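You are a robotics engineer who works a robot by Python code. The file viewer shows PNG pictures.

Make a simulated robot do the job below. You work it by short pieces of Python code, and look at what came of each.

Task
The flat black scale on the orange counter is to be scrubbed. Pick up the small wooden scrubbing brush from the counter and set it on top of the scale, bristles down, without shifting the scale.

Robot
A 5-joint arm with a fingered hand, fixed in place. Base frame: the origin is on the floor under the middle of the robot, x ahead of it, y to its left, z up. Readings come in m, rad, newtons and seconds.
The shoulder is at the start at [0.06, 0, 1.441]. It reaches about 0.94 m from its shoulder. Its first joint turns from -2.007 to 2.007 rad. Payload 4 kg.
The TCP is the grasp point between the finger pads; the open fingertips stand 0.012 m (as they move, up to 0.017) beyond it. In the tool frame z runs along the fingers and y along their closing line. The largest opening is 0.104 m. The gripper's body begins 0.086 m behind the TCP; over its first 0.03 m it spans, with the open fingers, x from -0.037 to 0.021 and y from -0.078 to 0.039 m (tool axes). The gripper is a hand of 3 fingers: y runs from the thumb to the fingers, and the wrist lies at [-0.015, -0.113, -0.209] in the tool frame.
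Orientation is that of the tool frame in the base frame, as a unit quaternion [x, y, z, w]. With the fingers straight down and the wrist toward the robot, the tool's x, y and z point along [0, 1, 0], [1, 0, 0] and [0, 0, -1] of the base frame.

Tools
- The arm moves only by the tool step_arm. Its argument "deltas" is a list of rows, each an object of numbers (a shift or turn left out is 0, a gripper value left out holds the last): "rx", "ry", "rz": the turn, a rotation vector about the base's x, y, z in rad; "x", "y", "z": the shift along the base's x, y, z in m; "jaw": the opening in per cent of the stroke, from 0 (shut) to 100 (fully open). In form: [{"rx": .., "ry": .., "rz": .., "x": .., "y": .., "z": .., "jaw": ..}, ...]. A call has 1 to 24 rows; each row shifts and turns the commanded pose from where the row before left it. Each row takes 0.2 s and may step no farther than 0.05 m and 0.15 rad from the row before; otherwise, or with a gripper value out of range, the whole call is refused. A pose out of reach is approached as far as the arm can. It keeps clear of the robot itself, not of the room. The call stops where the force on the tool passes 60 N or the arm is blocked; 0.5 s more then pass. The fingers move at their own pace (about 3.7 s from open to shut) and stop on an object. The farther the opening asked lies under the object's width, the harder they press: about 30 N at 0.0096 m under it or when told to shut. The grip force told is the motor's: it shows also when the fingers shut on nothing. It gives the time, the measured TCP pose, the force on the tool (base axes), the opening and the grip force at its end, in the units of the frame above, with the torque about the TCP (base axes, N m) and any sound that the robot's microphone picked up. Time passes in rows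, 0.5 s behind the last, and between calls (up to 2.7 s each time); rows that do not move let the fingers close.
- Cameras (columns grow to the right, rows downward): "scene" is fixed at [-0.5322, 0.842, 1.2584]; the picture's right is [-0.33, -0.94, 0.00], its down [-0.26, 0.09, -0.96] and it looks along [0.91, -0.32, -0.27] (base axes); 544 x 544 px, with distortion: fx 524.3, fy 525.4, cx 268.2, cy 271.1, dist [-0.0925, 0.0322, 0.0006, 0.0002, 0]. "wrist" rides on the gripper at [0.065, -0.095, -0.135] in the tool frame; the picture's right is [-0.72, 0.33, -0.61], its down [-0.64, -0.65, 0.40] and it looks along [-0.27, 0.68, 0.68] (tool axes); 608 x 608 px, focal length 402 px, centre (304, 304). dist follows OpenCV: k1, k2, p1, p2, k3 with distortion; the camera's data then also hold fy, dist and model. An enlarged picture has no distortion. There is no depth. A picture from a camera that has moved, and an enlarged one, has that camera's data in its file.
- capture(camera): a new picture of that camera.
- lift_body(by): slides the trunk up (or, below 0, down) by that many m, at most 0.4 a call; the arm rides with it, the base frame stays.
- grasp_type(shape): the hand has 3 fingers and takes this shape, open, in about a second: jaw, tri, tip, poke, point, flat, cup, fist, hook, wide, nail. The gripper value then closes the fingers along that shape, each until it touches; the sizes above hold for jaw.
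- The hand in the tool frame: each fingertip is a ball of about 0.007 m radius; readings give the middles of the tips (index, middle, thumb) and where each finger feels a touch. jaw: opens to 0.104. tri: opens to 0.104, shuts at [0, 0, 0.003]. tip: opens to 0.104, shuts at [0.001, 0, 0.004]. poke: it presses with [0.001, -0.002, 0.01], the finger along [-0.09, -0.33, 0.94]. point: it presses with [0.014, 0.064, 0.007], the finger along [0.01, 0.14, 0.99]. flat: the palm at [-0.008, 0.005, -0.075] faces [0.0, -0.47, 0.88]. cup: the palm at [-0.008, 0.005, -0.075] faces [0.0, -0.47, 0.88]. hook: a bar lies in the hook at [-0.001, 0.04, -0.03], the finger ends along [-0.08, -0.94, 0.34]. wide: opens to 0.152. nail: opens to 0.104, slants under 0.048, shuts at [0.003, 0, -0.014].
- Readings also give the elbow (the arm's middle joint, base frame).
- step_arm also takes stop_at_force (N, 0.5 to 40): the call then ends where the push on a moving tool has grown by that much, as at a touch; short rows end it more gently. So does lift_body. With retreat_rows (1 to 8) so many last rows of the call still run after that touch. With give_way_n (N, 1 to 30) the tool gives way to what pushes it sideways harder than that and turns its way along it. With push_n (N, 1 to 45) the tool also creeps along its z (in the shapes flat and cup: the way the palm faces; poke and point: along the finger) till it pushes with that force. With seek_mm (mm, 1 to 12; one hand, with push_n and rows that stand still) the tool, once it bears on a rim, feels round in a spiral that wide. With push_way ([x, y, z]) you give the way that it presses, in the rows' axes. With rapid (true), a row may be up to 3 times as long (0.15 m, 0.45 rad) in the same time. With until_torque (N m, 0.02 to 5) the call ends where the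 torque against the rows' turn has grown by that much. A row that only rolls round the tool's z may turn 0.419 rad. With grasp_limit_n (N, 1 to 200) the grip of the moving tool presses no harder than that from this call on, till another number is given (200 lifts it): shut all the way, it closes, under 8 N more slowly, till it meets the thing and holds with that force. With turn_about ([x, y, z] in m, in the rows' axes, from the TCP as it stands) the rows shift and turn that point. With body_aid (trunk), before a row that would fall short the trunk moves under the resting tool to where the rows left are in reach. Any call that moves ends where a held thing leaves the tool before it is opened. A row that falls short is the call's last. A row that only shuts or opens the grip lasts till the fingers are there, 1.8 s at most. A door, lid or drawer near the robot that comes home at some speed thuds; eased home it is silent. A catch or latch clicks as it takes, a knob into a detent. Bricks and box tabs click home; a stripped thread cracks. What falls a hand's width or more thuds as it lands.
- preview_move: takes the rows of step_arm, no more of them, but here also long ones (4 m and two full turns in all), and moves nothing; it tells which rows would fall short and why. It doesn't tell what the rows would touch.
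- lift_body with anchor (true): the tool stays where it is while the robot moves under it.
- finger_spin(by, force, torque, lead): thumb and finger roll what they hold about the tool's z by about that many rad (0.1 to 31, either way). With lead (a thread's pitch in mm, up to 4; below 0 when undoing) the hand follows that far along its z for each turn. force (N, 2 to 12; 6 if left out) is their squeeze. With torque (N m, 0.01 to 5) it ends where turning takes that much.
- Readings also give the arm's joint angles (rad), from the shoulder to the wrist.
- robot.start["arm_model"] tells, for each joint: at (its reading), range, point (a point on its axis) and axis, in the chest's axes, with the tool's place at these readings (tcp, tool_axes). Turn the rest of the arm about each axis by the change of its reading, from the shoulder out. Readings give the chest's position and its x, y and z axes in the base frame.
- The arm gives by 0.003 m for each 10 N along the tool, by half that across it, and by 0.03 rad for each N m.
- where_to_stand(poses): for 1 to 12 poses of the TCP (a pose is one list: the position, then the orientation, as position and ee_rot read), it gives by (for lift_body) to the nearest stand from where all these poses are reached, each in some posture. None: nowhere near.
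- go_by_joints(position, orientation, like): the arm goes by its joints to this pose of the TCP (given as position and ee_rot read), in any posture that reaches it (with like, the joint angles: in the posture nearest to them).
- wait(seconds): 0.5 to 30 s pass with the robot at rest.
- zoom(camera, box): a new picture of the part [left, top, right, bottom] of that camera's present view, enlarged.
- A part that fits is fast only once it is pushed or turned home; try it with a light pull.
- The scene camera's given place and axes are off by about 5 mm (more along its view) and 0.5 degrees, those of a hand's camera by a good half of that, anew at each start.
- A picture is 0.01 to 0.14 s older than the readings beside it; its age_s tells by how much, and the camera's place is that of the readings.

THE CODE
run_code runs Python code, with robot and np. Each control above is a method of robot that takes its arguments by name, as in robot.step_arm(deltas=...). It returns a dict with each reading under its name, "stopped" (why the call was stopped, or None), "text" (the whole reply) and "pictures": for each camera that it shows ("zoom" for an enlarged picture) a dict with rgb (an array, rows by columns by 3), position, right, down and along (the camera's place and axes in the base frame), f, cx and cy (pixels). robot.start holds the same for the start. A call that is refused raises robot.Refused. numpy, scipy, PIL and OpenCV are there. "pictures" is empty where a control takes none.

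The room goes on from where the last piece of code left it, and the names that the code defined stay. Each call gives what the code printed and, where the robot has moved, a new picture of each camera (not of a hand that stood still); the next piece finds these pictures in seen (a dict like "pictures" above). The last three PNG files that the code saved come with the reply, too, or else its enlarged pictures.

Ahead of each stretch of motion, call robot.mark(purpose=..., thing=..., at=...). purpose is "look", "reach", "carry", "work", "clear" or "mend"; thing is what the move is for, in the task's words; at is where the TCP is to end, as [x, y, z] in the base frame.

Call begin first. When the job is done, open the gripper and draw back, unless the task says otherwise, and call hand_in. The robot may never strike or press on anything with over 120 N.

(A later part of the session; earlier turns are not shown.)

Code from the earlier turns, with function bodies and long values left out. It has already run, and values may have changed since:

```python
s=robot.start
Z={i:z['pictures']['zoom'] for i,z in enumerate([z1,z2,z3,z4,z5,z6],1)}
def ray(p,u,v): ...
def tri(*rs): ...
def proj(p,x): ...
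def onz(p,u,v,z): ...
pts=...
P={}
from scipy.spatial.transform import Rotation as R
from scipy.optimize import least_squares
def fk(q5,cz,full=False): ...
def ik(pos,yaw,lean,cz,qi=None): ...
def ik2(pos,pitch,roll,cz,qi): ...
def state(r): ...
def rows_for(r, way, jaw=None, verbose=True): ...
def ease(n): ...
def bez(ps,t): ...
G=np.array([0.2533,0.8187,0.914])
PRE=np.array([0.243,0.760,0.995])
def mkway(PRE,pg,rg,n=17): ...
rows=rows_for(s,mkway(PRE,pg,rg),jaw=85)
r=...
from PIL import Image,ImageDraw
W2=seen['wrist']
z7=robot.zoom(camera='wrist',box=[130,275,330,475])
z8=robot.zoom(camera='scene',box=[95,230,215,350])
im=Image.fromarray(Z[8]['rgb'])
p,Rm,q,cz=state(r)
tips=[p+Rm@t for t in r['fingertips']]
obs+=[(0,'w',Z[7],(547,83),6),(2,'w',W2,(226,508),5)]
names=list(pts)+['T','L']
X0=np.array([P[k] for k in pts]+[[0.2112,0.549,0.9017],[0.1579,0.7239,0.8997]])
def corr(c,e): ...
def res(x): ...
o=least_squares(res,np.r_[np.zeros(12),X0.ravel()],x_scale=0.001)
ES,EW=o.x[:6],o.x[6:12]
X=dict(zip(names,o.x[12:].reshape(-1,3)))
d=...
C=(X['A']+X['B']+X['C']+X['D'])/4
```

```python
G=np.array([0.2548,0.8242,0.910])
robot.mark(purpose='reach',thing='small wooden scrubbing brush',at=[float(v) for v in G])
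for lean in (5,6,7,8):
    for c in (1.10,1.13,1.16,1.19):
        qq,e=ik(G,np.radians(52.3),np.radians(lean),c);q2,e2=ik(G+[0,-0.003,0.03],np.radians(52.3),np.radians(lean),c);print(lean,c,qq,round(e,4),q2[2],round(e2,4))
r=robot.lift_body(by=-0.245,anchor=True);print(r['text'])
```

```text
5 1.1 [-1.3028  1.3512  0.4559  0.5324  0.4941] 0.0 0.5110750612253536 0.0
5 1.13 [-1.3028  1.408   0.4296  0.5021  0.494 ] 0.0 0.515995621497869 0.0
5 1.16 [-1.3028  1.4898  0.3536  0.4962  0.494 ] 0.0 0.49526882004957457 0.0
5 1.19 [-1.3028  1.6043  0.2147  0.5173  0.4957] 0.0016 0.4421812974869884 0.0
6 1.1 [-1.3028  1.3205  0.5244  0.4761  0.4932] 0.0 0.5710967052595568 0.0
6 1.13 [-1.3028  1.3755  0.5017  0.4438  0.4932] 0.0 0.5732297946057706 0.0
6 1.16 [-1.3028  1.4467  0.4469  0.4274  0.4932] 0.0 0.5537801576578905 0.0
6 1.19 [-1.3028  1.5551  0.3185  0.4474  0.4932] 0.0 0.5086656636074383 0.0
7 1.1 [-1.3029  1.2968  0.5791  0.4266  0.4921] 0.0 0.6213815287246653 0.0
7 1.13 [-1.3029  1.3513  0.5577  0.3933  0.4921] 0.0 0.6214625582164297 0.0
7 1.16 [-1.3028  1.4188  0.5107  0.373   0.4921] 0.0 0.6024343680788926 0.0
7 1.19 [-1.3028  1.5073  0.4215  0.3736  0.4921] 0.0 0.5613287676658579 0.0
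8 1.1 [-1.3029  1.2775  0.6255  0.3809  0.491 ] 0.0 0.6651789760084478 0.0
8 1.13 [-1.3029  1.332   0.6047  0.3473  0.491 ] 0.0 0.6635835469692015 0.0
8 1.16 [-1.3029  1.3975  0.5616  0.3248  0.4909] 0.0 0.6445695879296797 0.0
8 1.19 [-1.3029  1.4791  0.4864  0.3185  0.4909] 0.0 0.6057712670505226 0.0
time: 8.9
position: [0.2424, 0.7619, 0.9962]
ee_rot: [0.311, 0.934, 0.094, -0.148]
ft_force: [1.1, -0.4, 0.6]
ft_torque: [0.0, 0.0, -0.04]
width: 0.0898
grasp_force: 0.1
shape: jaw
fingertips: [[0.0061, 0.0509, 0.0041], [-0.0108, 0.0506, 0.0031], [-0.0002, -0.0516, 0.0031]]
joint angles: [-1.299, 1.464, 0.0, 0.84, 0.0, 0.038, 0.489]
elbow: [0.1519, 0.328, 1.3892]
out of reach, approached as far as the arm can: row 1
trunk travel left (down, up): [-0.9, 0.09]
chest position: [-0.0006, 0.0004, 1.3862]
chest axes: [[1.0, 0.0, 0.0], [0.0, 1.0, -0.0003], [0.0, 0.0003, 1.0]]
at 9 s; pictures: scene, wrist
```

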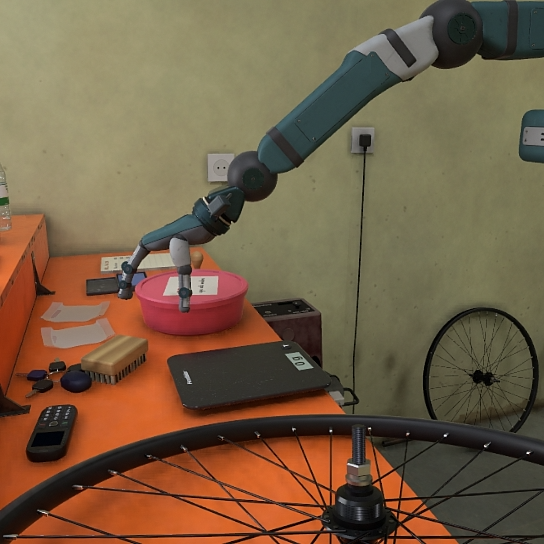

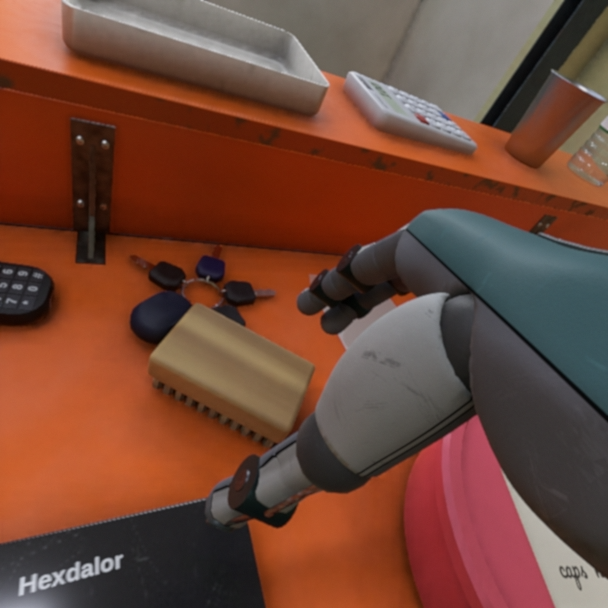

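```python
for rr in ([dict(z=0)],[dict(z=0.002)]*10,[dict(z=0.005)]*20,[dict(z=0.01)]*24,[dict(z=0.03)]*8,[dict(z=-0.005)]*8):
    print(rr[0],len(rr),robot.preview_move(deltas=rr)['text'])
qg,e=ik(G,np.radians(52.3),np.radians(6),1.14);pg=qg[1:4].sum();rg=qg[4]
p,Rm,q,cz=state(r)
way=[(bez([p,G+[0.004,-0.008,0.075],G],t),q[1:4].sum()+(pg-q[1:4].sum())*t,q[4]+(rg-q[4])*t) for t in ease(8)]
rf=dict(r);rf['chest position']=[0,0,1.14]
rows=rows_for(rf,way)
print(robot.preview_move(deltas=rows)['text'])
```

```text
{'z': 0} 1 every row is in reach
fingertips at the last pose, as now bent (base frame): [[0.267, 0.806, 0.999], [0.28, 0.797, 0.993], [0.209, 0.721, 0.989]]
{'z': 0.002} 10 every row is in reach
fingertips at the last pose, as now bent (base frame): [[0.267, 0.806, 1.019], [0.28, 0.797, 1.013], [0.209, 0.721, 1.009]]
{'z': 0.005} 20 every row is in reach
fingertips at the last pose, as now bent (base frame): [[0.267, 0.806, 1.099], [0.28, 0.797, 1.093], [0.209, 0.721, 1.089]]
{'z': 0.01} 24 every row is in reach
fingertips at the last pose, as now bent (base frame): [[0.267, 0.806, 1.239], [0.28, 0.797, 1.233], [0.209, 0.721, 1.229]]
{'z': 0.03} 8 every row is in reach
fingertips at the last pose, as now bent (base frame): [[0.267, 0.806, 1.239], [0.28, 0.797, 1.233], [0.209, 0.721, 1.229]]
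{'z': -0.005} 8 every row is in reach
fingertips at the last pose, as now bent (base frame): [[0.267, 0.806, 0.959], [0.28, 0.797, 0.953], [0.209, 0.721, 0.949]]
[0.2438 0.7665 0.9951] [-1.297   0.9679  1.0675  0.3057  0.4892] 0.0 0.005 0.005
[0.247  0.7777 0.9911] [-1.2969  1.0166  0.9875  0.3346  0.4897] 0.0 0.012 0.002
[0.2507 0.7916 0.9827] [-1.2971  1.0871  0.8784  0.3698  0.4903] 0.0 0.017 0.003
[0.2537 0.8046 0.969 ] [-1.2979  1.1695  0.7601  0.4019  0.4911] 0.0 0.019 0.004
[0.2553 0.8145 0.9511] [-1.2992  1.2531  0.6504  0.4241  0.4919] 0.0 0.021 0.004
[0.2556 0.8206 0.9319] [-1.3008  1.3262  0.5633  0.4347  0.4925] 0.0 0.02 0.004
[0.2551 0.8234 0.9163] [-1.3022  1.3777  0.5075  0.4367  0.493 ] 0.0 0.016 0.003
[0.2548 0.8242 0.91  ] [-1.3028  1.3971  0.4877  0.4362  0.4932] 0.0 0.006 0.001
would fall short: row 4, 5, 6, 7, 8 (row 4: the arm is stretched; short by 0.018 m and 0.0 rad; the last pose is in reach with the trunk moved by -0.2 m; with body_aid the robot looks for a place from which the rows are in reach)
fingertips at the last pose, as now bent (base frame): [[0.28, 0.868, 0.913], [0.293, 0.859, 0.908], [0.222, 0.784, 0.901]]
at 9 s; pictures: scene, wrist
```

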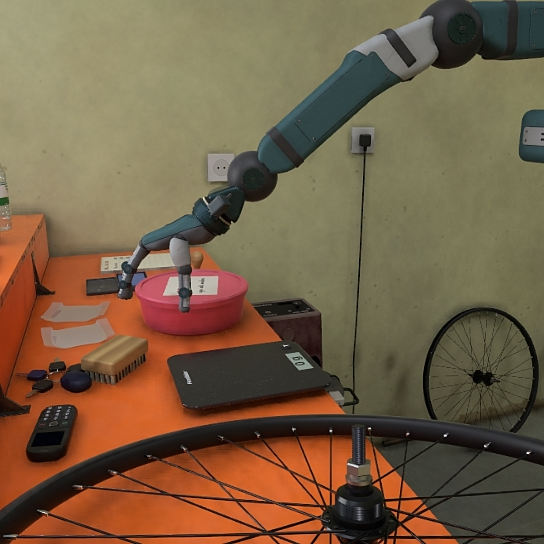

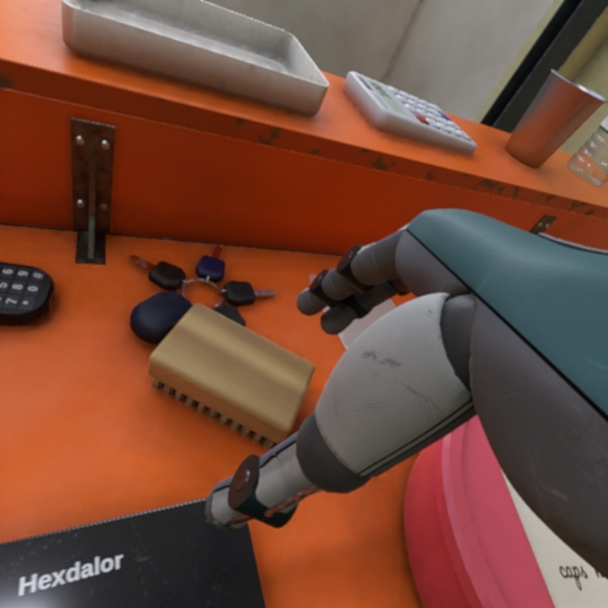

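```python
H=G+[0.001,-0.001,0.032]
way=[(bez([p,H+[0.002,-0.010,0.04],H],t),q[1:4].sum()+(pg-q[1:4].sum())*t,q[4]+(rg-q[4])*t) for t in ease(6)]
rows=rows_for(rf,way)
print(robot.preview_move(deltas=rows)['text'])
robot.mark(purpose='reach',thing='small wooden scrubbing brush',at=[float(v) for v in G])
r=robot.step_arm(deltas=rows,body_aid='trunk');print(r['text'])
```

```text
[0.2446 0.7693 0.994 ] [-1.297   0.9799  1.0485  0.3121  0.4893] 0.0 0.008 0.006
[0.2492 0.7857 0.9871] [-1.297   1.055   0.9269  0.3547  0.4901] 0.0 0.018 0.004
[0.2535 0.8029 0.9756] [-1.2976  1.151   0.7773  0.4032  0.4911] 0.0 0.021 0.005
[0.2557 0.8152 0.961 ] [-1.299   1.2423  0.6436  0.4406  0.4921] 0.0 0.019 0.005
[0.256  0.8215 0.9478] [-1.3006  1.3051  0.5602  0.4573  0.4929] 0.0 0.015 0.004
[0.2558 0.8232 0.942 ] [-1.3014  1.3269  0.5345  0.4595  0.4932] 0.0 0.006 0.002
would fall short: row 3, 4, 5, 6 (row 3: the arm is stretched; short by 0.014 m and 0.0 rad; the last pose is in reach with the trunk moved by -0.15 m; with body_aid the robot looks for a place from which the rows are in reach)
fingertips at the last pose, as now bent (base frame): [[0.281, 0.867, 0.946], [0.294, 0.858, 0.94], [0.223, 0.783, 0.933]]
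time: 20.9
position: [0.2551, 0.82, 0.9473]
ee_rot: [0.308, 0.934, 0.105, -0.149]
ft_force: [0.5, 0.3, 0.2]
ft_torque: [0.0, -0.01, 0.01]
width: 0.0898
grasp_force: 0.2
shape: jaw
fingertips: [[0.0061, 0.0509, 0.0041], [-0.0108, 0.0506, 0.0031], [-0.0002, -0.0516, 0.0031]]
joint angles: [-1.302, 1.691, 0.0, 0.115, 0.0, 0.515, 0.49]
elbow: [0.1481, 0.321, 1.1727]
out of reach, approached as far as the arm can: row 6 (row 6: the arm is stretched; short by 0.007 m and 0.0 rad)
joints allow a turn about the tool's z of: [0.0, 0.0]
moved under the tool (ahead, left, up): [0.0, 0.0, -0.137]
trunk travel left (down, up): [-0.763, 0.227]
chest position: [0.0, 0.0006, 1.2505]
chest axes: [[1.0, 0.0, 0.0], [0.0, 1.0, -0.0003], [0.0, 0.0003, 1.0]]
at 21 s; pictures: scene, wrist
```

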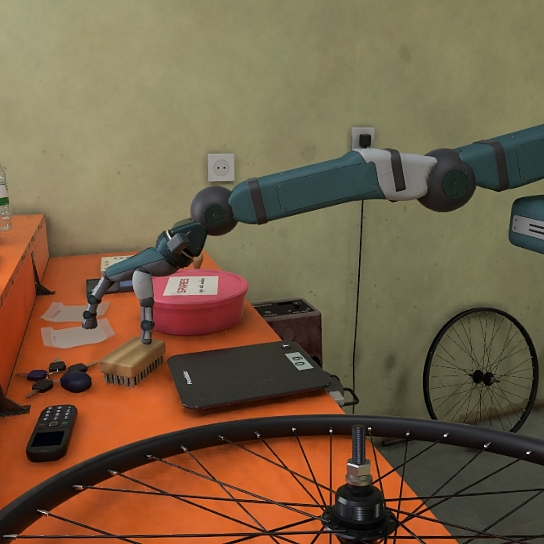

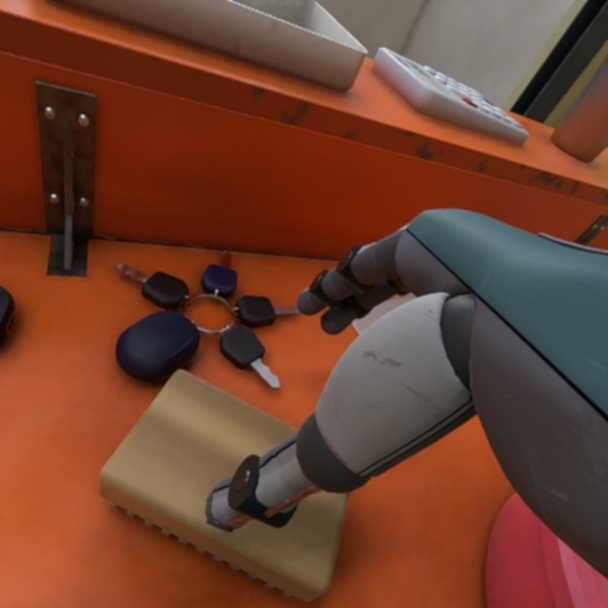

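```python
W3=seen['wrist']
Z[9]=robot.zoom(camera='scene',box=[150,290,350,490])['pictures']['zoom']
Z[10]=robot.zoom(camera='scene',box=[75,295,185,405])['pictures']['zoom']
Z[11]=robot.zoom(camera='wrist',box=[90,338,360,608])['pictures']['zoom']
a=s['pictures']['scene']['rgb'].astype(int);b=seen['scene']['rgb'].astype(int)
d1=np.clip(np.abs(a-b)*3,0,255).astype('uint8');d2=np.clip(np.abs(Z[2]['rgb'].astype(int)-Z[9]['rgb'])*3,0,255).astype('uint8')
Image.fromarray(np.hstack([d1,d2])).save('diff.png')
Image.fromarray(Z[10]['rgb']).save('o1.png');Image.fromarray(Z[11]['rgb']).save('o2.png')
```

```text
at 21 s; pictures: diff.png, o1.png, o2.png
```

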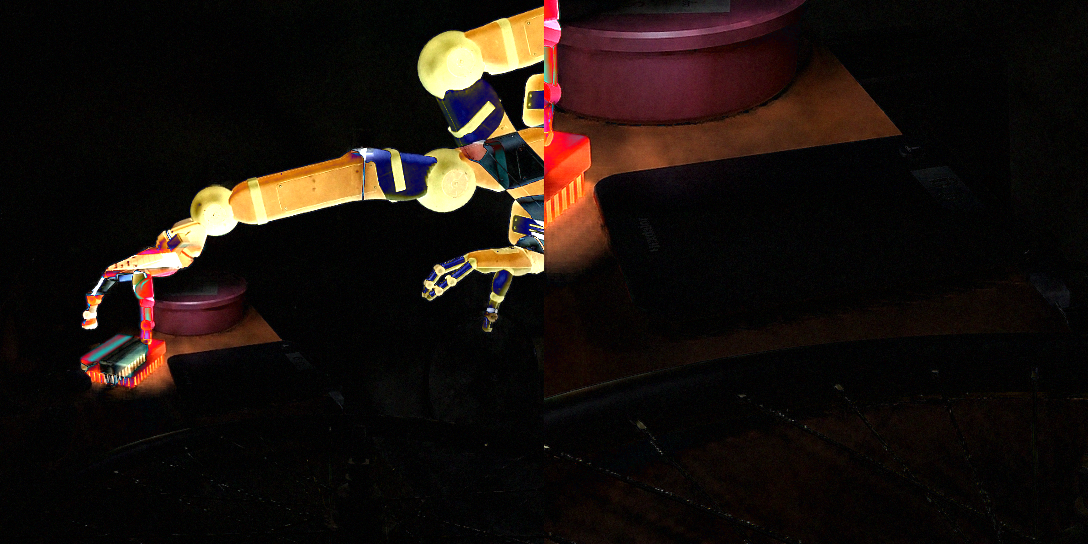

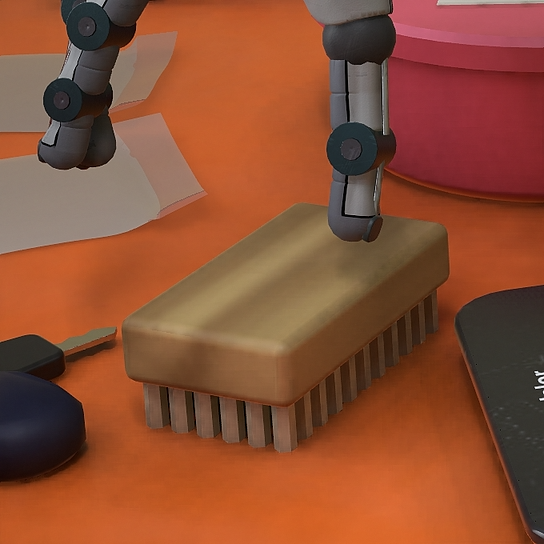

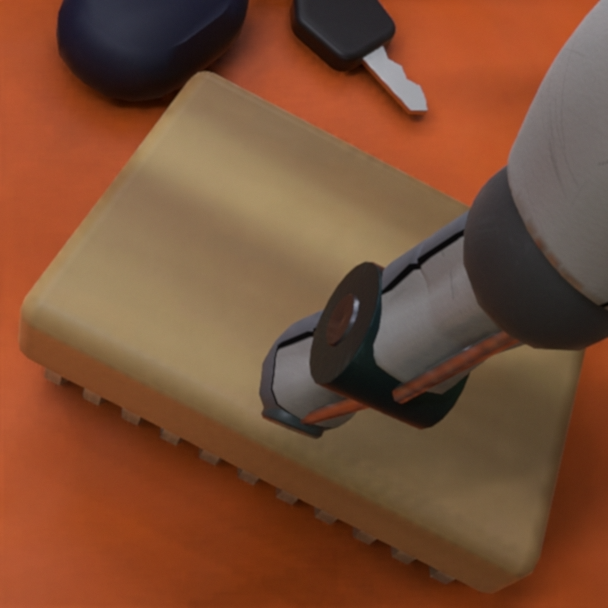

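```python
pts2={'A':((122,324),(202,70)),'B':((289,352),(24,305)),'C':((446,225),(535,568)),'Bw':((289,405),(20,352))}
Y={}
for k,(a,b) in pts2.items():
    Y[k],e=tri(ray(corr(Z[10],ES),*a),ray(corr(Z[11],EW),*b));print(k,Y[k],e[0],onz(corr(Z[11],EW),*b,0.9172),onz(corr(Z[10],ES),*a,0.9172))
print('D',onz(corr(Z[10],ES),297,203,0.9172))
for a,b in ['AB','BC']:
    d=Y[b]-Y[a];print(a,b,np.linalg.norm(d),np.degrees(np.arctan2(d[1],d[0])))
C2=(Y['A']+Y['C'])/2;print(C2)
p,Rm,q,cz=state(r)
for t in r['fingertips']:
    w=p+Rm@t;print(w,proj(corr(Z[10],ES),w))
print('scale edge',[onz(corr(Z[10],ES),u,v,0.8985) for u,v in [(544,286),(490,294),(465,305),(456,325),(500,440)]])
G=np.r_[C2[:2],0.910]
for lean in (0,2,4,6):
    for c in (1.25,1.22,1.2):
        qq,e=ik(G,np.radians(53),np.radians(lean),c);print(lean,c,qq,round(e,4))
```

```text
A [0.2178 0.8508 0.9162] 0.00011733370905415514 [0.2175 0.8501 0.9172] [0.2158 0.8509 0.9172]
B [0.1825 0.8051 0.9162] 0.0009273359163934703 [0.1826 0.8057 0.9172] [0.1795 0.8044 0.9172]
C [0.26   0.7459 0.9166] 7.57776233928257e-05 [0.2597 0.7458 0.9172] [0.2586 0.7462 0.9172]
Bw [0.1826 0.8051 0.8982] 0.0004314995951524502 [0.182  0.7981 0.9172] [0.1452 0.8075 0.9172]
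D [0.2941 0.7915 0.9172]
A B 0.05776956732764193 -127.68309439866248
B C 0.0975309829281706 -37.36229079763486
[0.2389 0.7984 0.9164]
[0.2804 0.8646 0.9509] [ 61.7881 151.812 ]
[0.2934 0.8549 0.946 ] [ 93.868  148.0175]
[0.2233 0.7801 0.939 ] [350.4834 218.1952]
scale edge [array([0.2405, 0.7174, 0.8985]), array([0.2402, 0.7354, 0.8985]), array([0.2345, 0.7446, 0.8985]), array([0.2206, 0.7496, 0.8985]), array([0.1397, 0.7491, 0.8985])]
0 1.25 [-1.3132  1.6235  0.3089  0.5016  0.4938] 0.0
0 1.22 [-1.3132  1.4905  0.4862  0.4573  0.4938] 0.0
0 1.2 [-1.3132  1.4319  0.5448  0.4573  0.4938] 0.0
2 1.25 [-1.3132  1.5393  0.4923  0.3647  0.4935] 0.0
2 1.22 [-1.3132  1.4437  0.5959  0.3568  0.4935] 0.0
2 1.2 [-1.3132  1.3911  0.6422  0.3631  0.4935] 0.0
4 1.25 [-1.3133  1.499   0.5907  0.2692  0.4925] 0.0
4 1.22 [-1.3133  1.4122  0.6763  0.2704  0.4925] 0.0
4 1.2 [-1.3133  1.3621  0.7175  0.2794  0.4925] 0.0
6 1.25 [-1.3133  1.472   0.6636  0.186   0.4909] 0.0
6 1.22 [-1.3133  1.3892  0.7409  0.1915  0.4909] 0.0
6 1.2 [-1.3133  1.3402  0.7795  0.2019  0.4909] 0.0
at 21 s; pictures: none, as the robot has not moved
```

```python
u=np.array([np.cos(np.radians(52.5)),np.sin(np.radians(52.5)),0])
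G=np.r_[C2[:2],0.911]+0.0015*u
qg,e=ik(G,np.radians(52.5),np.radians(3.5),cz);pg=qg[1:4].sum();rg=qg[4];print(G,qg)
H=G+[0,0,0.028]
print(robot.preview_move(deltas=[dict(z=0)])['text'])
way=[(bez([p,H+[0,0,0.010],H],t),q[1:4].sum()+(pg-q[1:4].sum())*t,q[4]+(rg-q[4])*t) for t in ease(6)]
rows=rows_for(r,way,jaw=71)
print(robot.preview_move(deltas=rows)['text'])
print(robot.preview_move(deltas=rows+[dict(z=-0.007)]*4)['text'])
```

```text
[0.2398 0.7996 0.911 ] [-1.3123  1.5126  0.5591  0.2936  0.5029]
every row is in reach
fingertips at the last pose, as now bent (base frame): [[0.281, 0.863, 0.951], [0.294, 0.854, 0.945], [0.223, 0.779, 0.939]]
[0.2529 0.8171 0.9475] [-1.3028  1.5332  0.4268  0.3642  0.491 ] 0.0 0.004 0.003
[0.2482 0.8108 0.9474] [-1.3062  1.4697  0.5509  0.3119  0.4934] 0.0 0.008 0.009
[0.2436 0.8047 0.9461] [-1.3095  1.4308  0.6289  0.2834  0.4965] 0.0 0.008 0.011
[0.2408 0.8009 0.9434] [-1.3116  1.4183  0.6579  0.2777  0.4996] 0.0 0.005 0.011
[0.2399 0.7997 0.9404] [-1.3122  1.4232  0.6533  0.2855  0.502 ] 0.0 0.003 0.008
[0.2398 0.7996 0.939 ] [-1.3123  1.4287  0.645   0.2916  0.5029] 0.0 0.001 0.003
would fall short: row 2, 3 (row 2: joint 3 at its end (1 is at the shoulder); short by 0.009 m and 0.0 rad; another posture of the arm reaches the last pose; with body_aid the robot looks for a place from which the rows are in reach)
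fingertips at the last pose, as now bent (base frame): [[0.266, 0.843, 0.941], [0.279, 0.834, 0.935], [0.208, 0.758, 0.933]]
would fall short: row 2, 3 (row 2: joint 3 at its end (1 is at the shoulder); short by 0.009 m and 0.0 rad; another posture of the arm reaches the last pose; with body_aid the robot looks for a place from which the rows are in reach)
fingertips at the last pose, as now bent (base frame): [[0.266, 0.843, 0.913], [0.279, 0.834, 0.907], [0.208, 0.758, 0.905]]
at 21 s; pictures: scene, wrist
```

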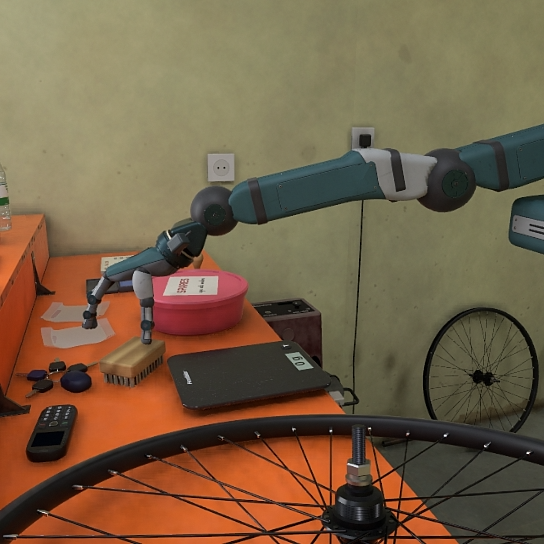

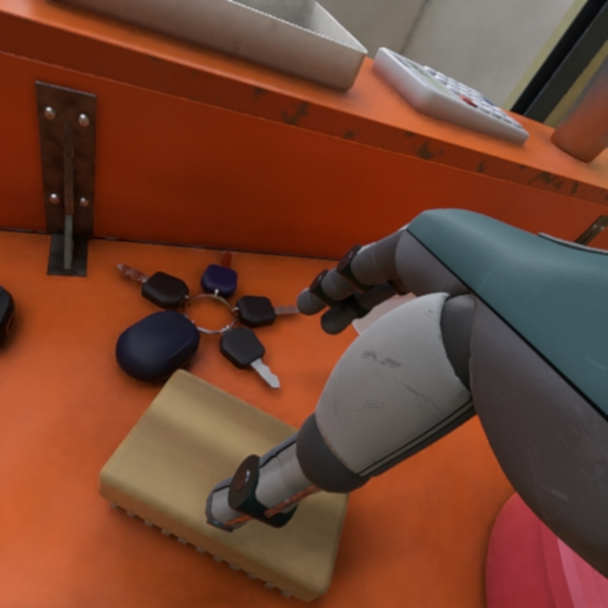

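```python
H=G+[0,0,0.042]
qh,e=ik2(H,pg,rg,cz,qg);Rh=fk(qh,cz)[1]
path=np.array([fk(q+(qh-q)*t,cz)[0] for t in np.linspace(0,1,8)]);print(path)
assert path[:,2].min()>0.944
robot.mark(purpose='reach',thing='small wooden scrubbing brush',at=[float(v) for v in G])
r=robot.go_by_joints(position=[float(v) for v in H],orientation=[float(v) for v in R.from_matrix(Rh).as_quat()],like=[float(v) for v in [qh[0],qh[1],0,qh[2],0,qh[3],qh[4]]])
print(r['text'])
Z[12]=robot.zoom(camera='scene',box=[75,295,185,405])['pictures']['zoom']
```

```text
[[0.2546 0.8205 0.9485]
 [0.2533 0.8208 0.9485]
 [0.2518 0.8199 0.9488]
 [0.2499 0.818  0.9493]
 [0.2478 0.815  0.9499]
 [0.2454 0.8109 0.9508]
 [0.2427 0.8058 0.9518]
 [0.2398 0.7996 0.953 ]]
time: 22.4
position: [0.2387, 0.8001, 0.9534]
ee_rot: [0.311, 0.934, 0.085, -0.153]
ft_force: [-0.2, 0.1, -0.2]
ft_torque: [0.03, 0.01, 0.02]
width: 0.0898
grasp_force: 0.1
shape: jaw
fingertips: [[0.0061, 0.0509, 0.0041], [-0.0108, 0.0506, 0.0031], [-0.0002, -0.0516, 0.0031]]
joint angles: [-1.312, 1.395, 0.0, 0.667, 0.0, 0.3, 0.503]
elbow: [0.1485, 0.3275, 1.2734]
trunk travel left (down, up): [-0.763, 0.227]
chest position: [-0.0002, 0.0013, 1.2492]
chest axes: [[1.0, 0.0, 0.0], [0.0, 1.0, -0.0004], [0.0, 0.0004, 1.0]]
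at 22 s; pictures: scene, wrist, 068_zoom.png
```

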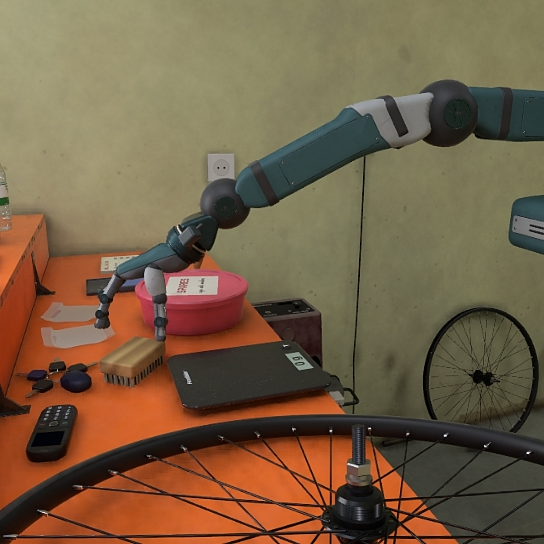

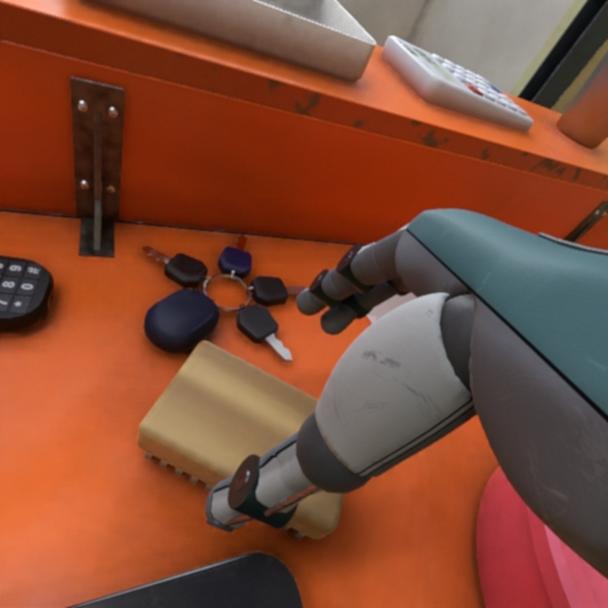

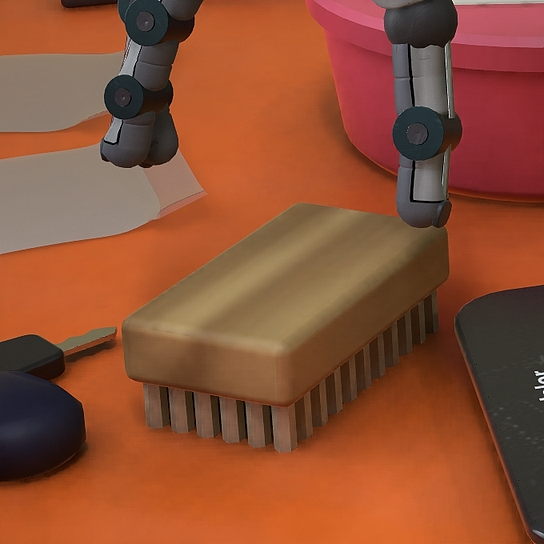

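```python
p,Rm,q,cz=state(r)
dz=np.diff(np.r_[0,ease(7)])*(G[2]-p[2])
rows=[dict(z=float(d),jaw=71) for d in dz]
pv=robot.preview_move(deltas=rows)['text'];print(pv)
assert pv.startswith('every')
r=robot.step_arm(deltas=rows,stop_at_force=6);print(r['text'])
p,Rm,q,cz=state(r)
for t in r['fingertips']:
    w=p+Rm@t;print(w,(w-C2)@u)
Z[13]=robot.zoom(camera='scene',box=[75,295,185,405])['pictures']['zoom']
```

```text
every row is in reach
fingertips at the last pose, as now bent (base frame): [[0.265, 0.844, 0.912], [0.278, 0.835, 0.906], [0.208, 0.759, 0.905]]
time: 24.6
position: [0.2414, 0.7997, 0.9106]
ee_rot: [0.312, 0.934, 0.083, -0.152]
ft_force: [0.6, -0.4, -0.2]
ft_torque: [0.0, 0.0, 0.0]
width: 0.0741
grasp_force: 0.0
shape: jaw
fingertips: [[0.0058, 0.0438, 0.0037], [-0.0106, 0.0437, 0.0035], [0.0, -0.0451, 0.0025]]
joint angles: [-1.311, 1.513, 0.0, 0.559, 0.0, 0.293, 0.501]
elbow: [0.1457, 0.3304, 1.2335]
joints allow a turn about the tool's z of: [0.0, 0.0]
trunk travel left (down, up): [-0.763, 0.227]
chest position: [-0.0002, 0.0012, 1.2492]
chest axes: [[1.0, 0.0, 0.0], [0.0, 1.0, -0.0003], [0.0, 0.0003, 1.0]]
[0.2628 0.8385 0.9117] 0.04640213501127017
[0.2752 0.8292 0.9064] 0.04661189462558318
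[0.2134 0.7646 0.9055] -0.042291355559286634
at 25 s; pictures: scene, wrist, 072_zoom.png
```

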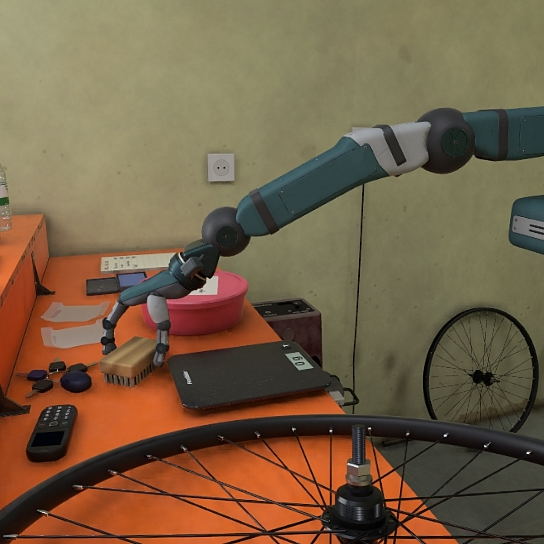

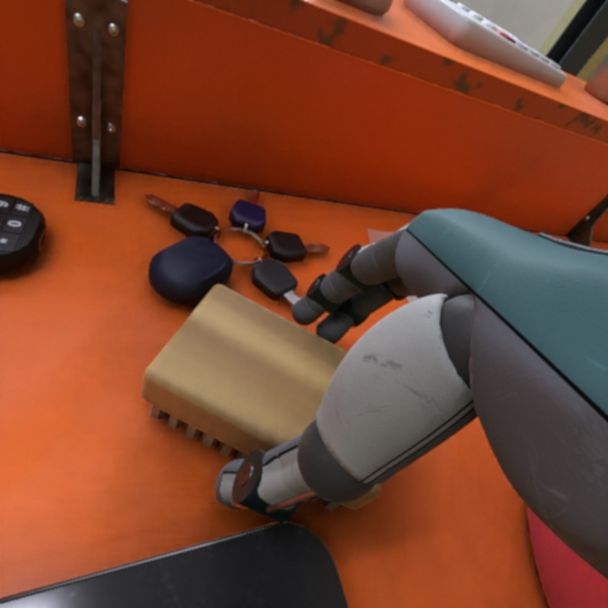

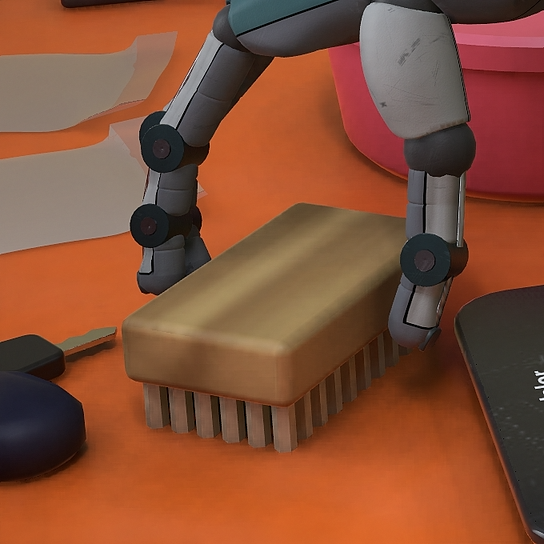

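```python
r=robot.step_arm(deltas=[dict(jaw=0)],grasp_limit_n=15);print(r['text'])
Z[14]=robot.zoom(camera='scene',box=[75,295,185,405])['pictures']['zoom']
```

```text
time: 26.4
position: [0.2401, 0.7995, 0.9089]
ee_rot: [0.311, 0.934, 0.084, -0.154]
ft_force: [-0.8, -0.3, -0.4]
mean force: [-0.04, -0.22, -0.04]
ft_torque: [-0.01, 0.01, -0.02]
width: 0.0536
grasp_force: 15.2
shape: jaw
fingertips: [[0.0063, 0.034, 0.0046], [-0.0107, 0.0334, 0.0036], [0.0, -0.0365, 0.0027]]
touch: [[0.0053, 0.0293, 0.0043], [-0.0111, 0.0289, 0.0026], [0.0001, -0.0303, 0.0025]]
joint angles: [-1.311, 1.517, 0.0, 0.552, 0.0, 0.297, 0.503]
elbow: [0.1456, 0.3307, 1.2312]
joints allow a turn about the tool's z of: [0.0, 0.0]
trunk travel left (down, up): [-0.763, 0.227]
chest position: [-0.0002, 0.0013, 1.2492]
chest axes: [[1.0, 0.0, 0.0], [0.0, 1.0, -0.0004], [0.0, 0.0004, 1.0]]
at 26 s; pictures: scene, wrist, 075_zoom.png
```

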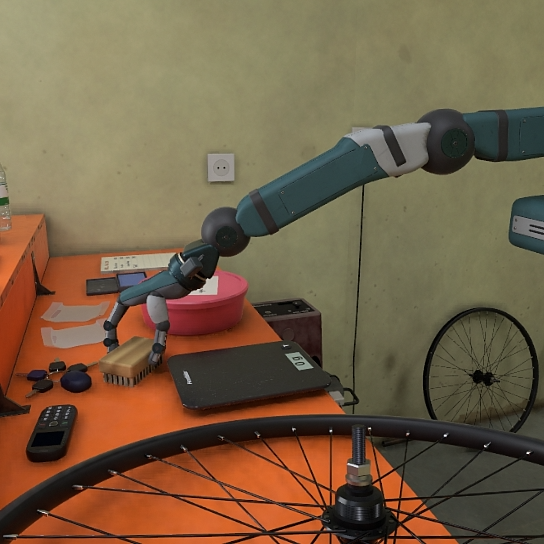

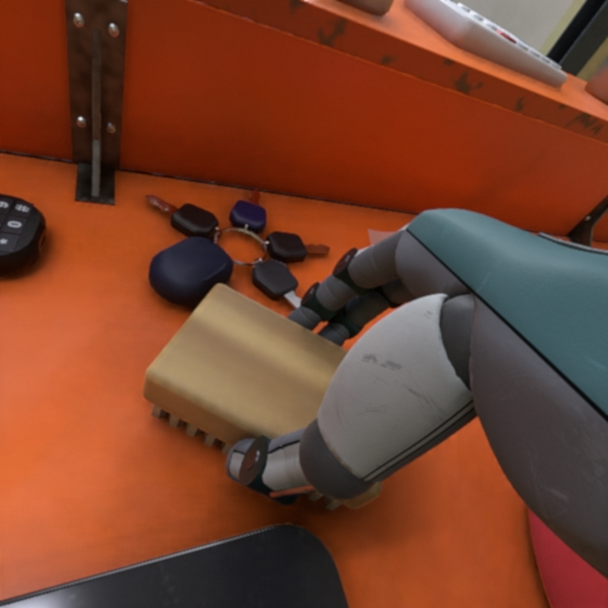

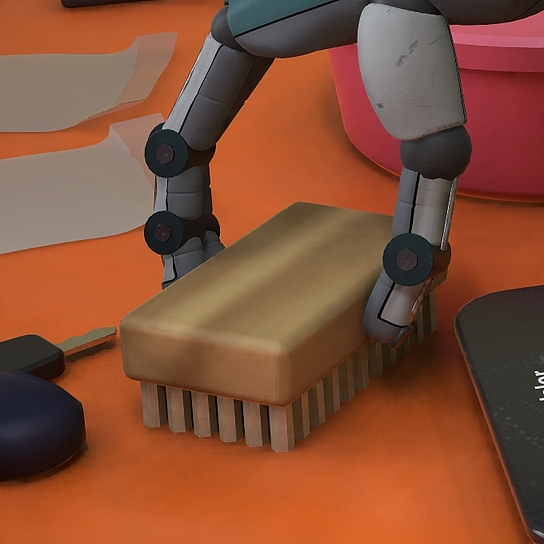

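```python
p,Rm,q,cz=state(r);pgrip=p.copy();Wg=seen['wrist']
S=np.array([0.157,0.648,p[2]+0.019])
A=S+[0,0,0.016]
way=[(bez([p,p+[0,0,0.09],A+[0.005,0.01,0.04],A],t),q[1:4].sum(),q[4]) for t in ease(14)]
rows=rows_for(r,way)
pv=robot.preview_move(deltas=rows+[dict(z=-0.005)]*5)['text'];print(pv)
assert pv.startswith('every')
robot.mark(purpose='carry',thing='small wooden scrubbing brush',at=[float(v) for v in S])
r=robot.step_arm(deltas=rows);print(r['text'])
Z[15]=robot.zoom(camera='scene',box=[150,260,350,460])['pictures']['zoom']
```

```text
[0.2401 0.7994 0.9128] [-1.3119  1.5024  0.5704  0.2933  0.503 ] 0.0 0.004 0.003
[0.2394 0.7982 0.9229] [-1.3123  1.4619  0.6221  0.282   0.503 ] 0.0 0.01 0.0
[0.2371 0.794  0.9365] [-1.3137  1.3964  0.7144  0.2552  0.503 ] 0.0 0.014 0.001
[0.2321 0.7849 0.9507] [-1.3169  1.3131  0.8418  0.2111  0.503 ] 0.0 0.018 0.003
[0.2239 0.7702 0.9628] [-1.3222  1.2222  0.9915  0.1524  0.503 ] 0.0 0.021 0.005
[0.213  0.7504 0.9712] [-1.3297  1.1339  1.1482  0.0839  0.503 ] 0.0 0.024 0.007
[0.2004 0.7275 0.9752] [-1.3388  1.0567  1.298   0.0114  0.503 ] 0.0 0.026 0.009
[0.1877 0.7043 0.9746] [-1.3487  0.9966  1.429  -0.0596  0.503 ] 0.0 0.027 0.01
[0.1763 0.6835 0.9705] [-1.3582  0.9566  1.533  -0.1236  0.503 ] 0.0 0.024 0.009
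[0.1674 0.6673 0.9641] [-1.366   0.936   1.6063 -0.1762  0.503 ] 0.0 0.02 0.008
[0.1616 0.6566 0.9569] [-1.3713  0.9309  1.6499 -0.2148  0.503 ] 0.0 0.014 0.005
[0.1585 0.6508 0.9503] [-1.3742  0.9353  1.67   -0.2393  0.503 ] 0.0 0.009 0.003
[0.1573 0.6485 0.9456] [-1.3753  0.9421  1.6759 -0.2519  0.503 ] 0.0 0.005 0.001
[0.157  0.648  0.9439] [-1.3755  0.9452  1.6765 -0.2557  0.503 ] 0.0 0.002 0.0
every row is in reach
fingertips at the last pose, as now bent (base frame): [[0.17, 0.68, 0.921], [0.183, 0.671, 0.915], [0.136, 0.619, 0.916]]
time: 29.7
position: [0.1562, 0.6506, 0.9466]
ee_rot: [0.282, 0.943, 0.079, -0.156]
ft_force: [-0.2, 0.3, -1.1]
ft_torque: [0.01, -0.01, 0.01]
width: 0.053
grasp_force: 15.0
shape: jaw
fingertips: [[0.0062, 0.0332, 0.0041], [-0.0107, 0.0334, 0.0036], [0.0, -0.0365, 0.0027]]
touch: [[0.0063, 0.0293, 0.0039], [-0.0113, 0.0297, 0.0033], [0.0011, -0.0312, 0.0034]]
joint angles: [-1.375, 0.944, 0.0, 1.669, 0.0, -0.248, 0.504]
elbow: [0.119, 0.2924, 1.4202]
joints allow a turn about the tool's z of: [0.0, 0.0]
trunk travel left (down, up): [-0.763, 0.227]
chest position: [-0.0002, 0.0012, 1.2492]
chest axes: [[1.0, 0.0, 0.0], [0.0, 1.0, -0.0003], [0.0, 0.0003, 1.0]]
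at 30 s; pictures: scene, wrist, 079_zoom.png
```

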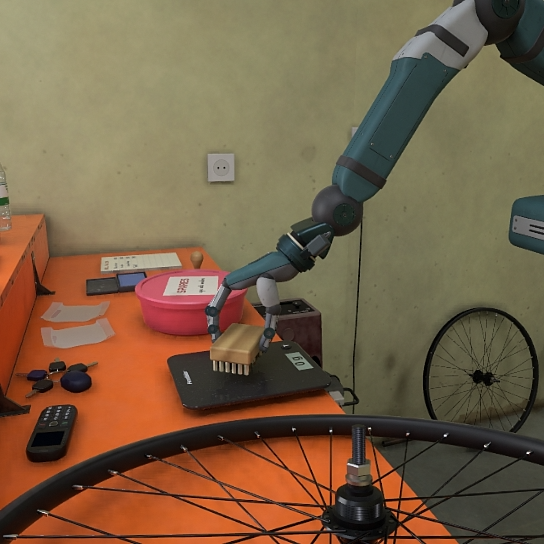

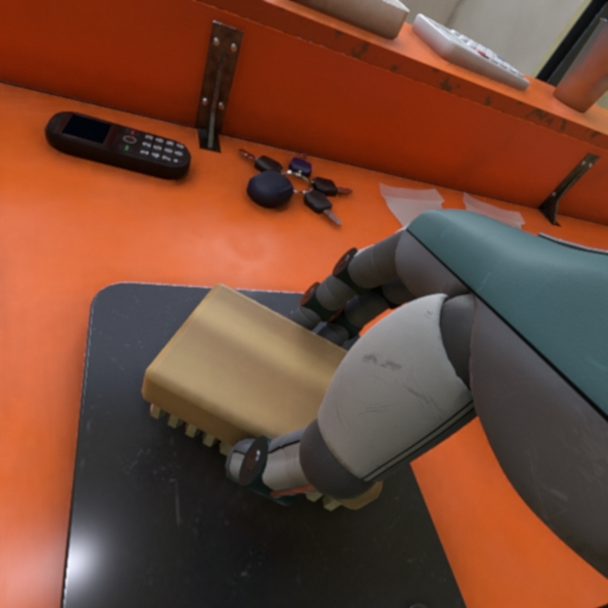

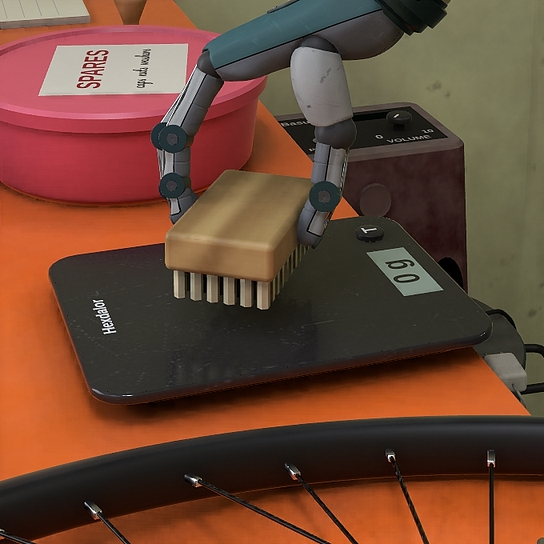

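```python
rows=[dict(z=-d) for d in (0.004,0.004,0.003,0.002,0.002,0.0015,0.001,0.001,0.001)]
r=robot.step_arm(deltas=rows,stop_at_force=3);print(r['text'])
Z[16]=robot.zoom(camera='scene',box=[150,290,350,490])['pictures']['zoom']
```

```text
time: 31.7
position: [0.1575, 0.6493, 0.9273]
ee_rot: [0.282, 0.943, 0.079, -0.156]
ft_force: [-0.2, 0.5, 0.2]
ft_torque: [-0.02, 0.0, -0.03]
width: 0.053
grasp_force: 15.1
shape: jaw
fingertips: [[0.0062, 0.0332, 0.0041], [-0.0107, 0.0334, 0.0036], [0.0, -0.0365, 0.0027]]
touch: [[0.0062, 0.0286, 0.0038], [-0.0112, 0.0296, 0.0036], [0.0003, -0.0311, 0.0033]]
joint angles: [-1.375, 0.988, 0.0, 1.655, 0.0, -0.278, 0.504]
elbow: [0.1167, 0.2964, 1.4056]
joints allow a turn about the tool's z of: [0.0, 0.0]
trunk travel left (down, up): [-0.763, 0.227]
chest position: [-0.0002, 0.0011, 1.2493]
chest axes: [[1.0, 0.0, 0.0], [0.0, 1.0, -0.0003], [0.0, 0.0003, 1.0]]
at 32 s; pictures: scene, wrist, 082_zoom.png
```

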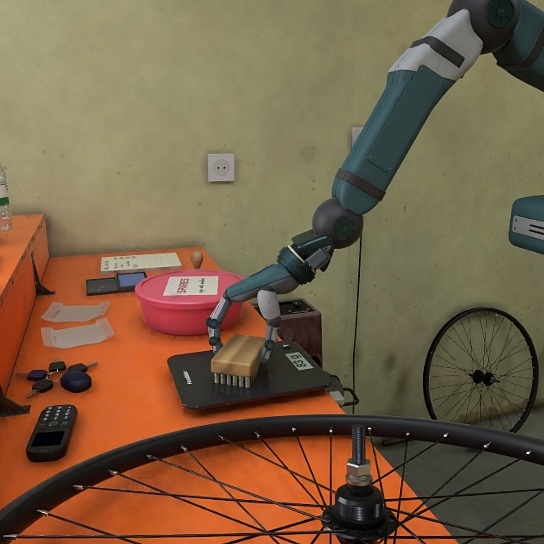

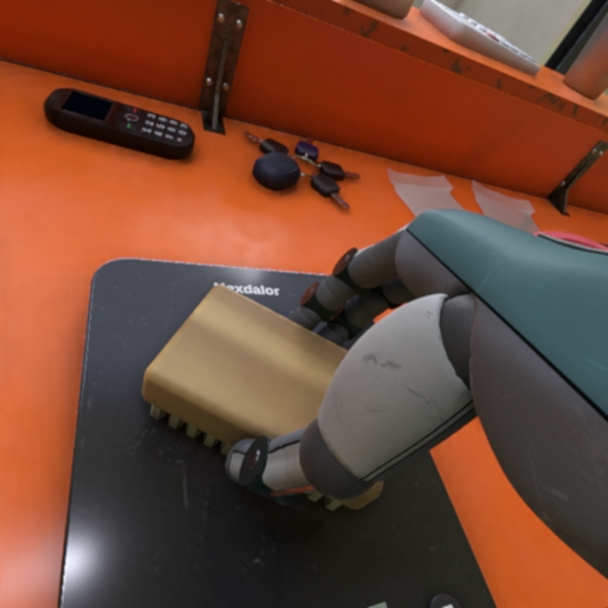

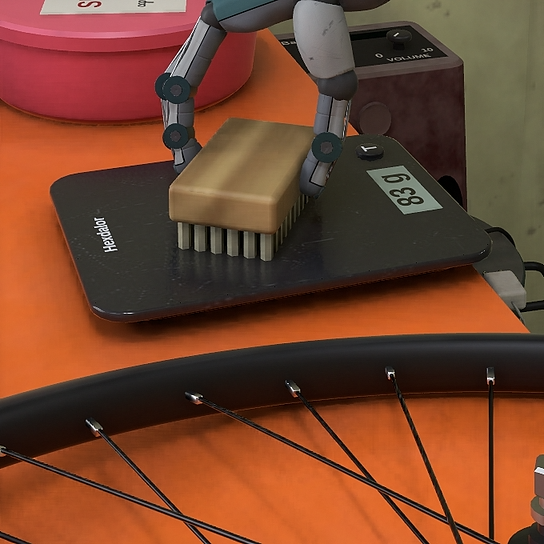

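```python
p,Rm,q,cz=state(r)
E=p+[-0.006,-0.04,0.125]
way=[(bez([p,p+[0,0,0.06],p+[0,0,0.10],E],t),q[1:4].sum(),q[4]) for t in ease(8)]
rows=rows_for(r,way,jaw=100)
pv=robot.preview_move(deltas=rows)['text'];print(pv)
assert pv.startswith('every')
robot.mark(purpose='clear',thing='small wooden scrubbing brush',at=[float(v) for v in E])
r=robot.step_arm(deltas=[dict(jaw=80)]);print(r['text'])
if r['width']>0.072 and not r.get('touch'):
    r=robot.step_arm(deltas=rows);print(r['text'])
Z[17]=robot.zoom(camera='scene',box=[150,290,350,490])['pictures']['zoom']
b=robot.capture(camera='scene')['pictures']['scene']['rgb'].astype(int);a=s['pictures']['scene']['rgb'].astype(int)
d1=np.clip(np.abs(a-b)*3,0,255).astype('uint8');d2=np.clip(np.abs(Z[2]['rgb'].astype(int)-Z[17]['rgb'])*3,0,255).astype('uint8')
Image.fromarray(np.hstack([d1,d2])).save('diff.png');Image.fromarray(Z[17]['rgb']).save('o1.png')
```

```text
[0.1575 0.6493 0.9349] [-1.3751  0.9694  1.6621 -0.2665  0.504 ] 0.0 0.008 0.001
[0.1575 0.6491 0.954 ] [-1.3751  0.9237  1.6817 -0.2404  0.504 ] 0.0 0.019 0.0
[0.1573 0.648  0.9784] [-1.375   0.8648  1.7063 -0.2061  0.504 ] 0.0 0.024 0.0
[0.1568 0.6443 1.0029] [-1.3748  0.8023  1.7369 -0.1742  0.504 ] 0.0 0.025 0.0
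[0.1556 0.6365 1.0239] [-1.3742  0.7408  1.778  -0.1538  0.504 ] 0.0 0.022 0.001
[0.1539 0.6253 1.0395] [-1.3733  0.6846  1.8279 -0.1475  0.504 ] 0.0 0.019 0.001
[0.1522 0.6142 1.049 ] [-1.3725  0.6419  1.8734 -0.1503  0.504 ] 0.0 0.015 0.001
[0.1515 0.6093 1.0523] [-1.3721  0.6248  1.8931 -0.1529  0.504 ] 0.0 0.006 0.0
every row is in reach
fingertips at the last pose, as now bent (base frame): [[0.163, 0.639, 1.051], [0.177, 0.632, 1.046], [0.13, 0.579, 1.046]]
time: 32.6
position: [0.1576, 0.648, 0.9269]
ee_rot: [0.282, 0.943, 0.078, -0.156]
ft_force: [-0.1, -0.1, -0.5]
mean force: [-0.01, -0.02, 1.03]
ft_torque: [-0.03, 0.04, 0.01]
width: 0.085
grasp_force: 0.1
shape: jaw
fingertips: [[0.0065, 0.0484, 0.0035], [-0.0122, 0.0487, 0.0037], [0.0002, -0.0498, 0.0032]]
joint angles: [-1.375, 0.991, 0.0, 1.653, 0.0, -0.278, 0.504]
elbow: [0.1189, 0.2997, 1.4057]
joints allow a turn about the tool's z of: [0.0, 0.0]
trunk travel left (down, up): [-0.763, 0.227]
chest position: [-0.0002, 0.0011, 1.2492]
chest axes: [[1.0, 0.0, 0.0], [0.0, 1.0, -0.0002], [0.0, 0.0002, 1.0]]
time: 34.6
position: [0.1516, 0.6081, 1.0524]
ee_rot: [0.283, 0.943, 0.079, -0.155]
ft_force: [-0.2, -0.1, -0.2]
ft_torque: [0.0, -0.03, 0.01]
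width: 0.0966
grasp_force: 0.0
shape: jaw
fingertips: [[0.0061, 0.057, 0.0033], [-0.0105, 0.0591, 0.0037], [-0.0004, -0.0599, 0.0012]]
joint angles: [-1.372, 0.625, 0.0, 1.894, 0.0, -0.154, 0.501]
elbow: [0.1029, 0.2226, 1.5032]
joints allow a turn about the tool's z of: [0.0, 0.0]
trunk travel left (down, up): [-0.763, 0.227]
chest position: [-0.0002, 0.0011, 1.2492]
chest axes: [[1.0, 0.0, 0.0], [0.0, 1.0, -0.0003], [0.0, 0.0003, 1.0]]
at 36 s; pictures: scene, wrist, diff.png, o1.png
```

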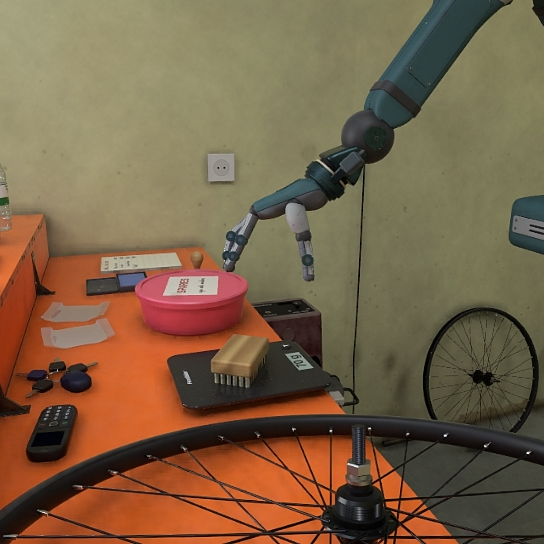

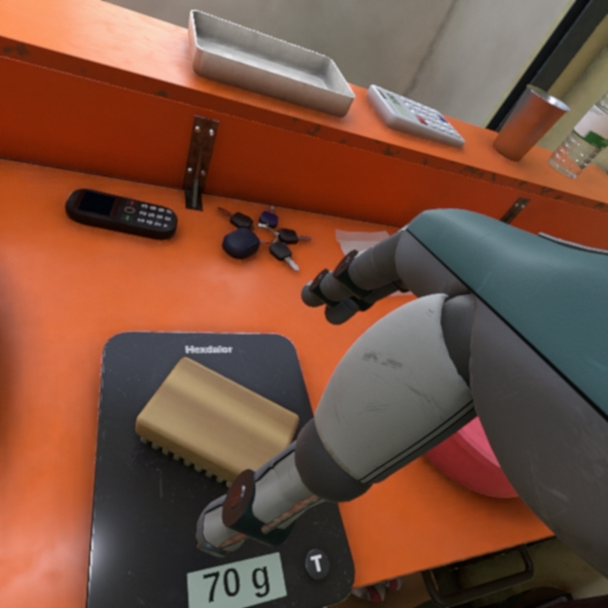

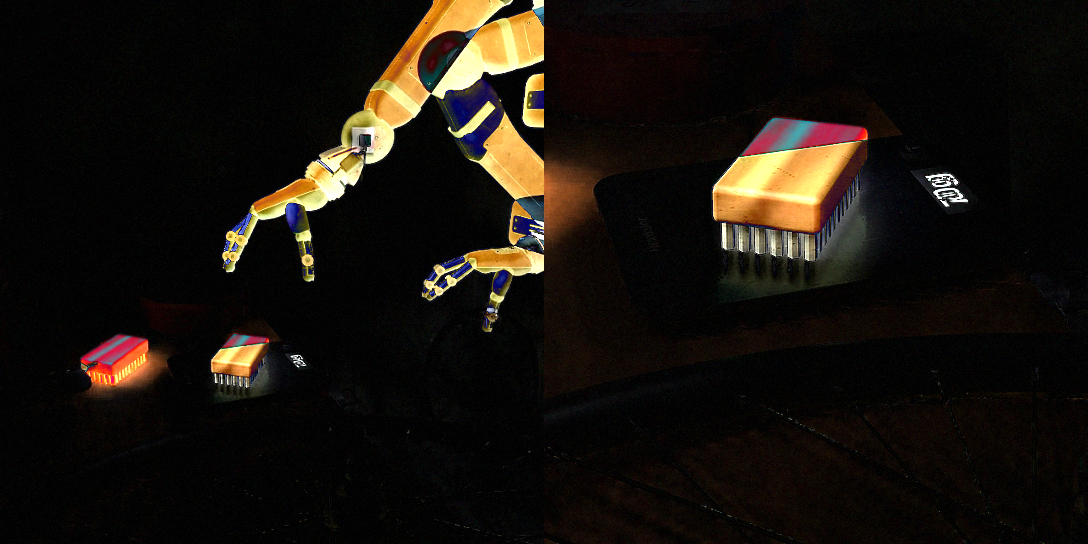

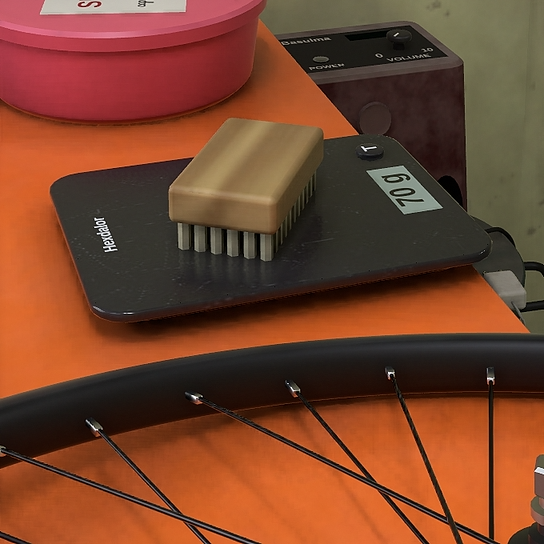

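Request:
hand_in()

```text
Handed in.
```

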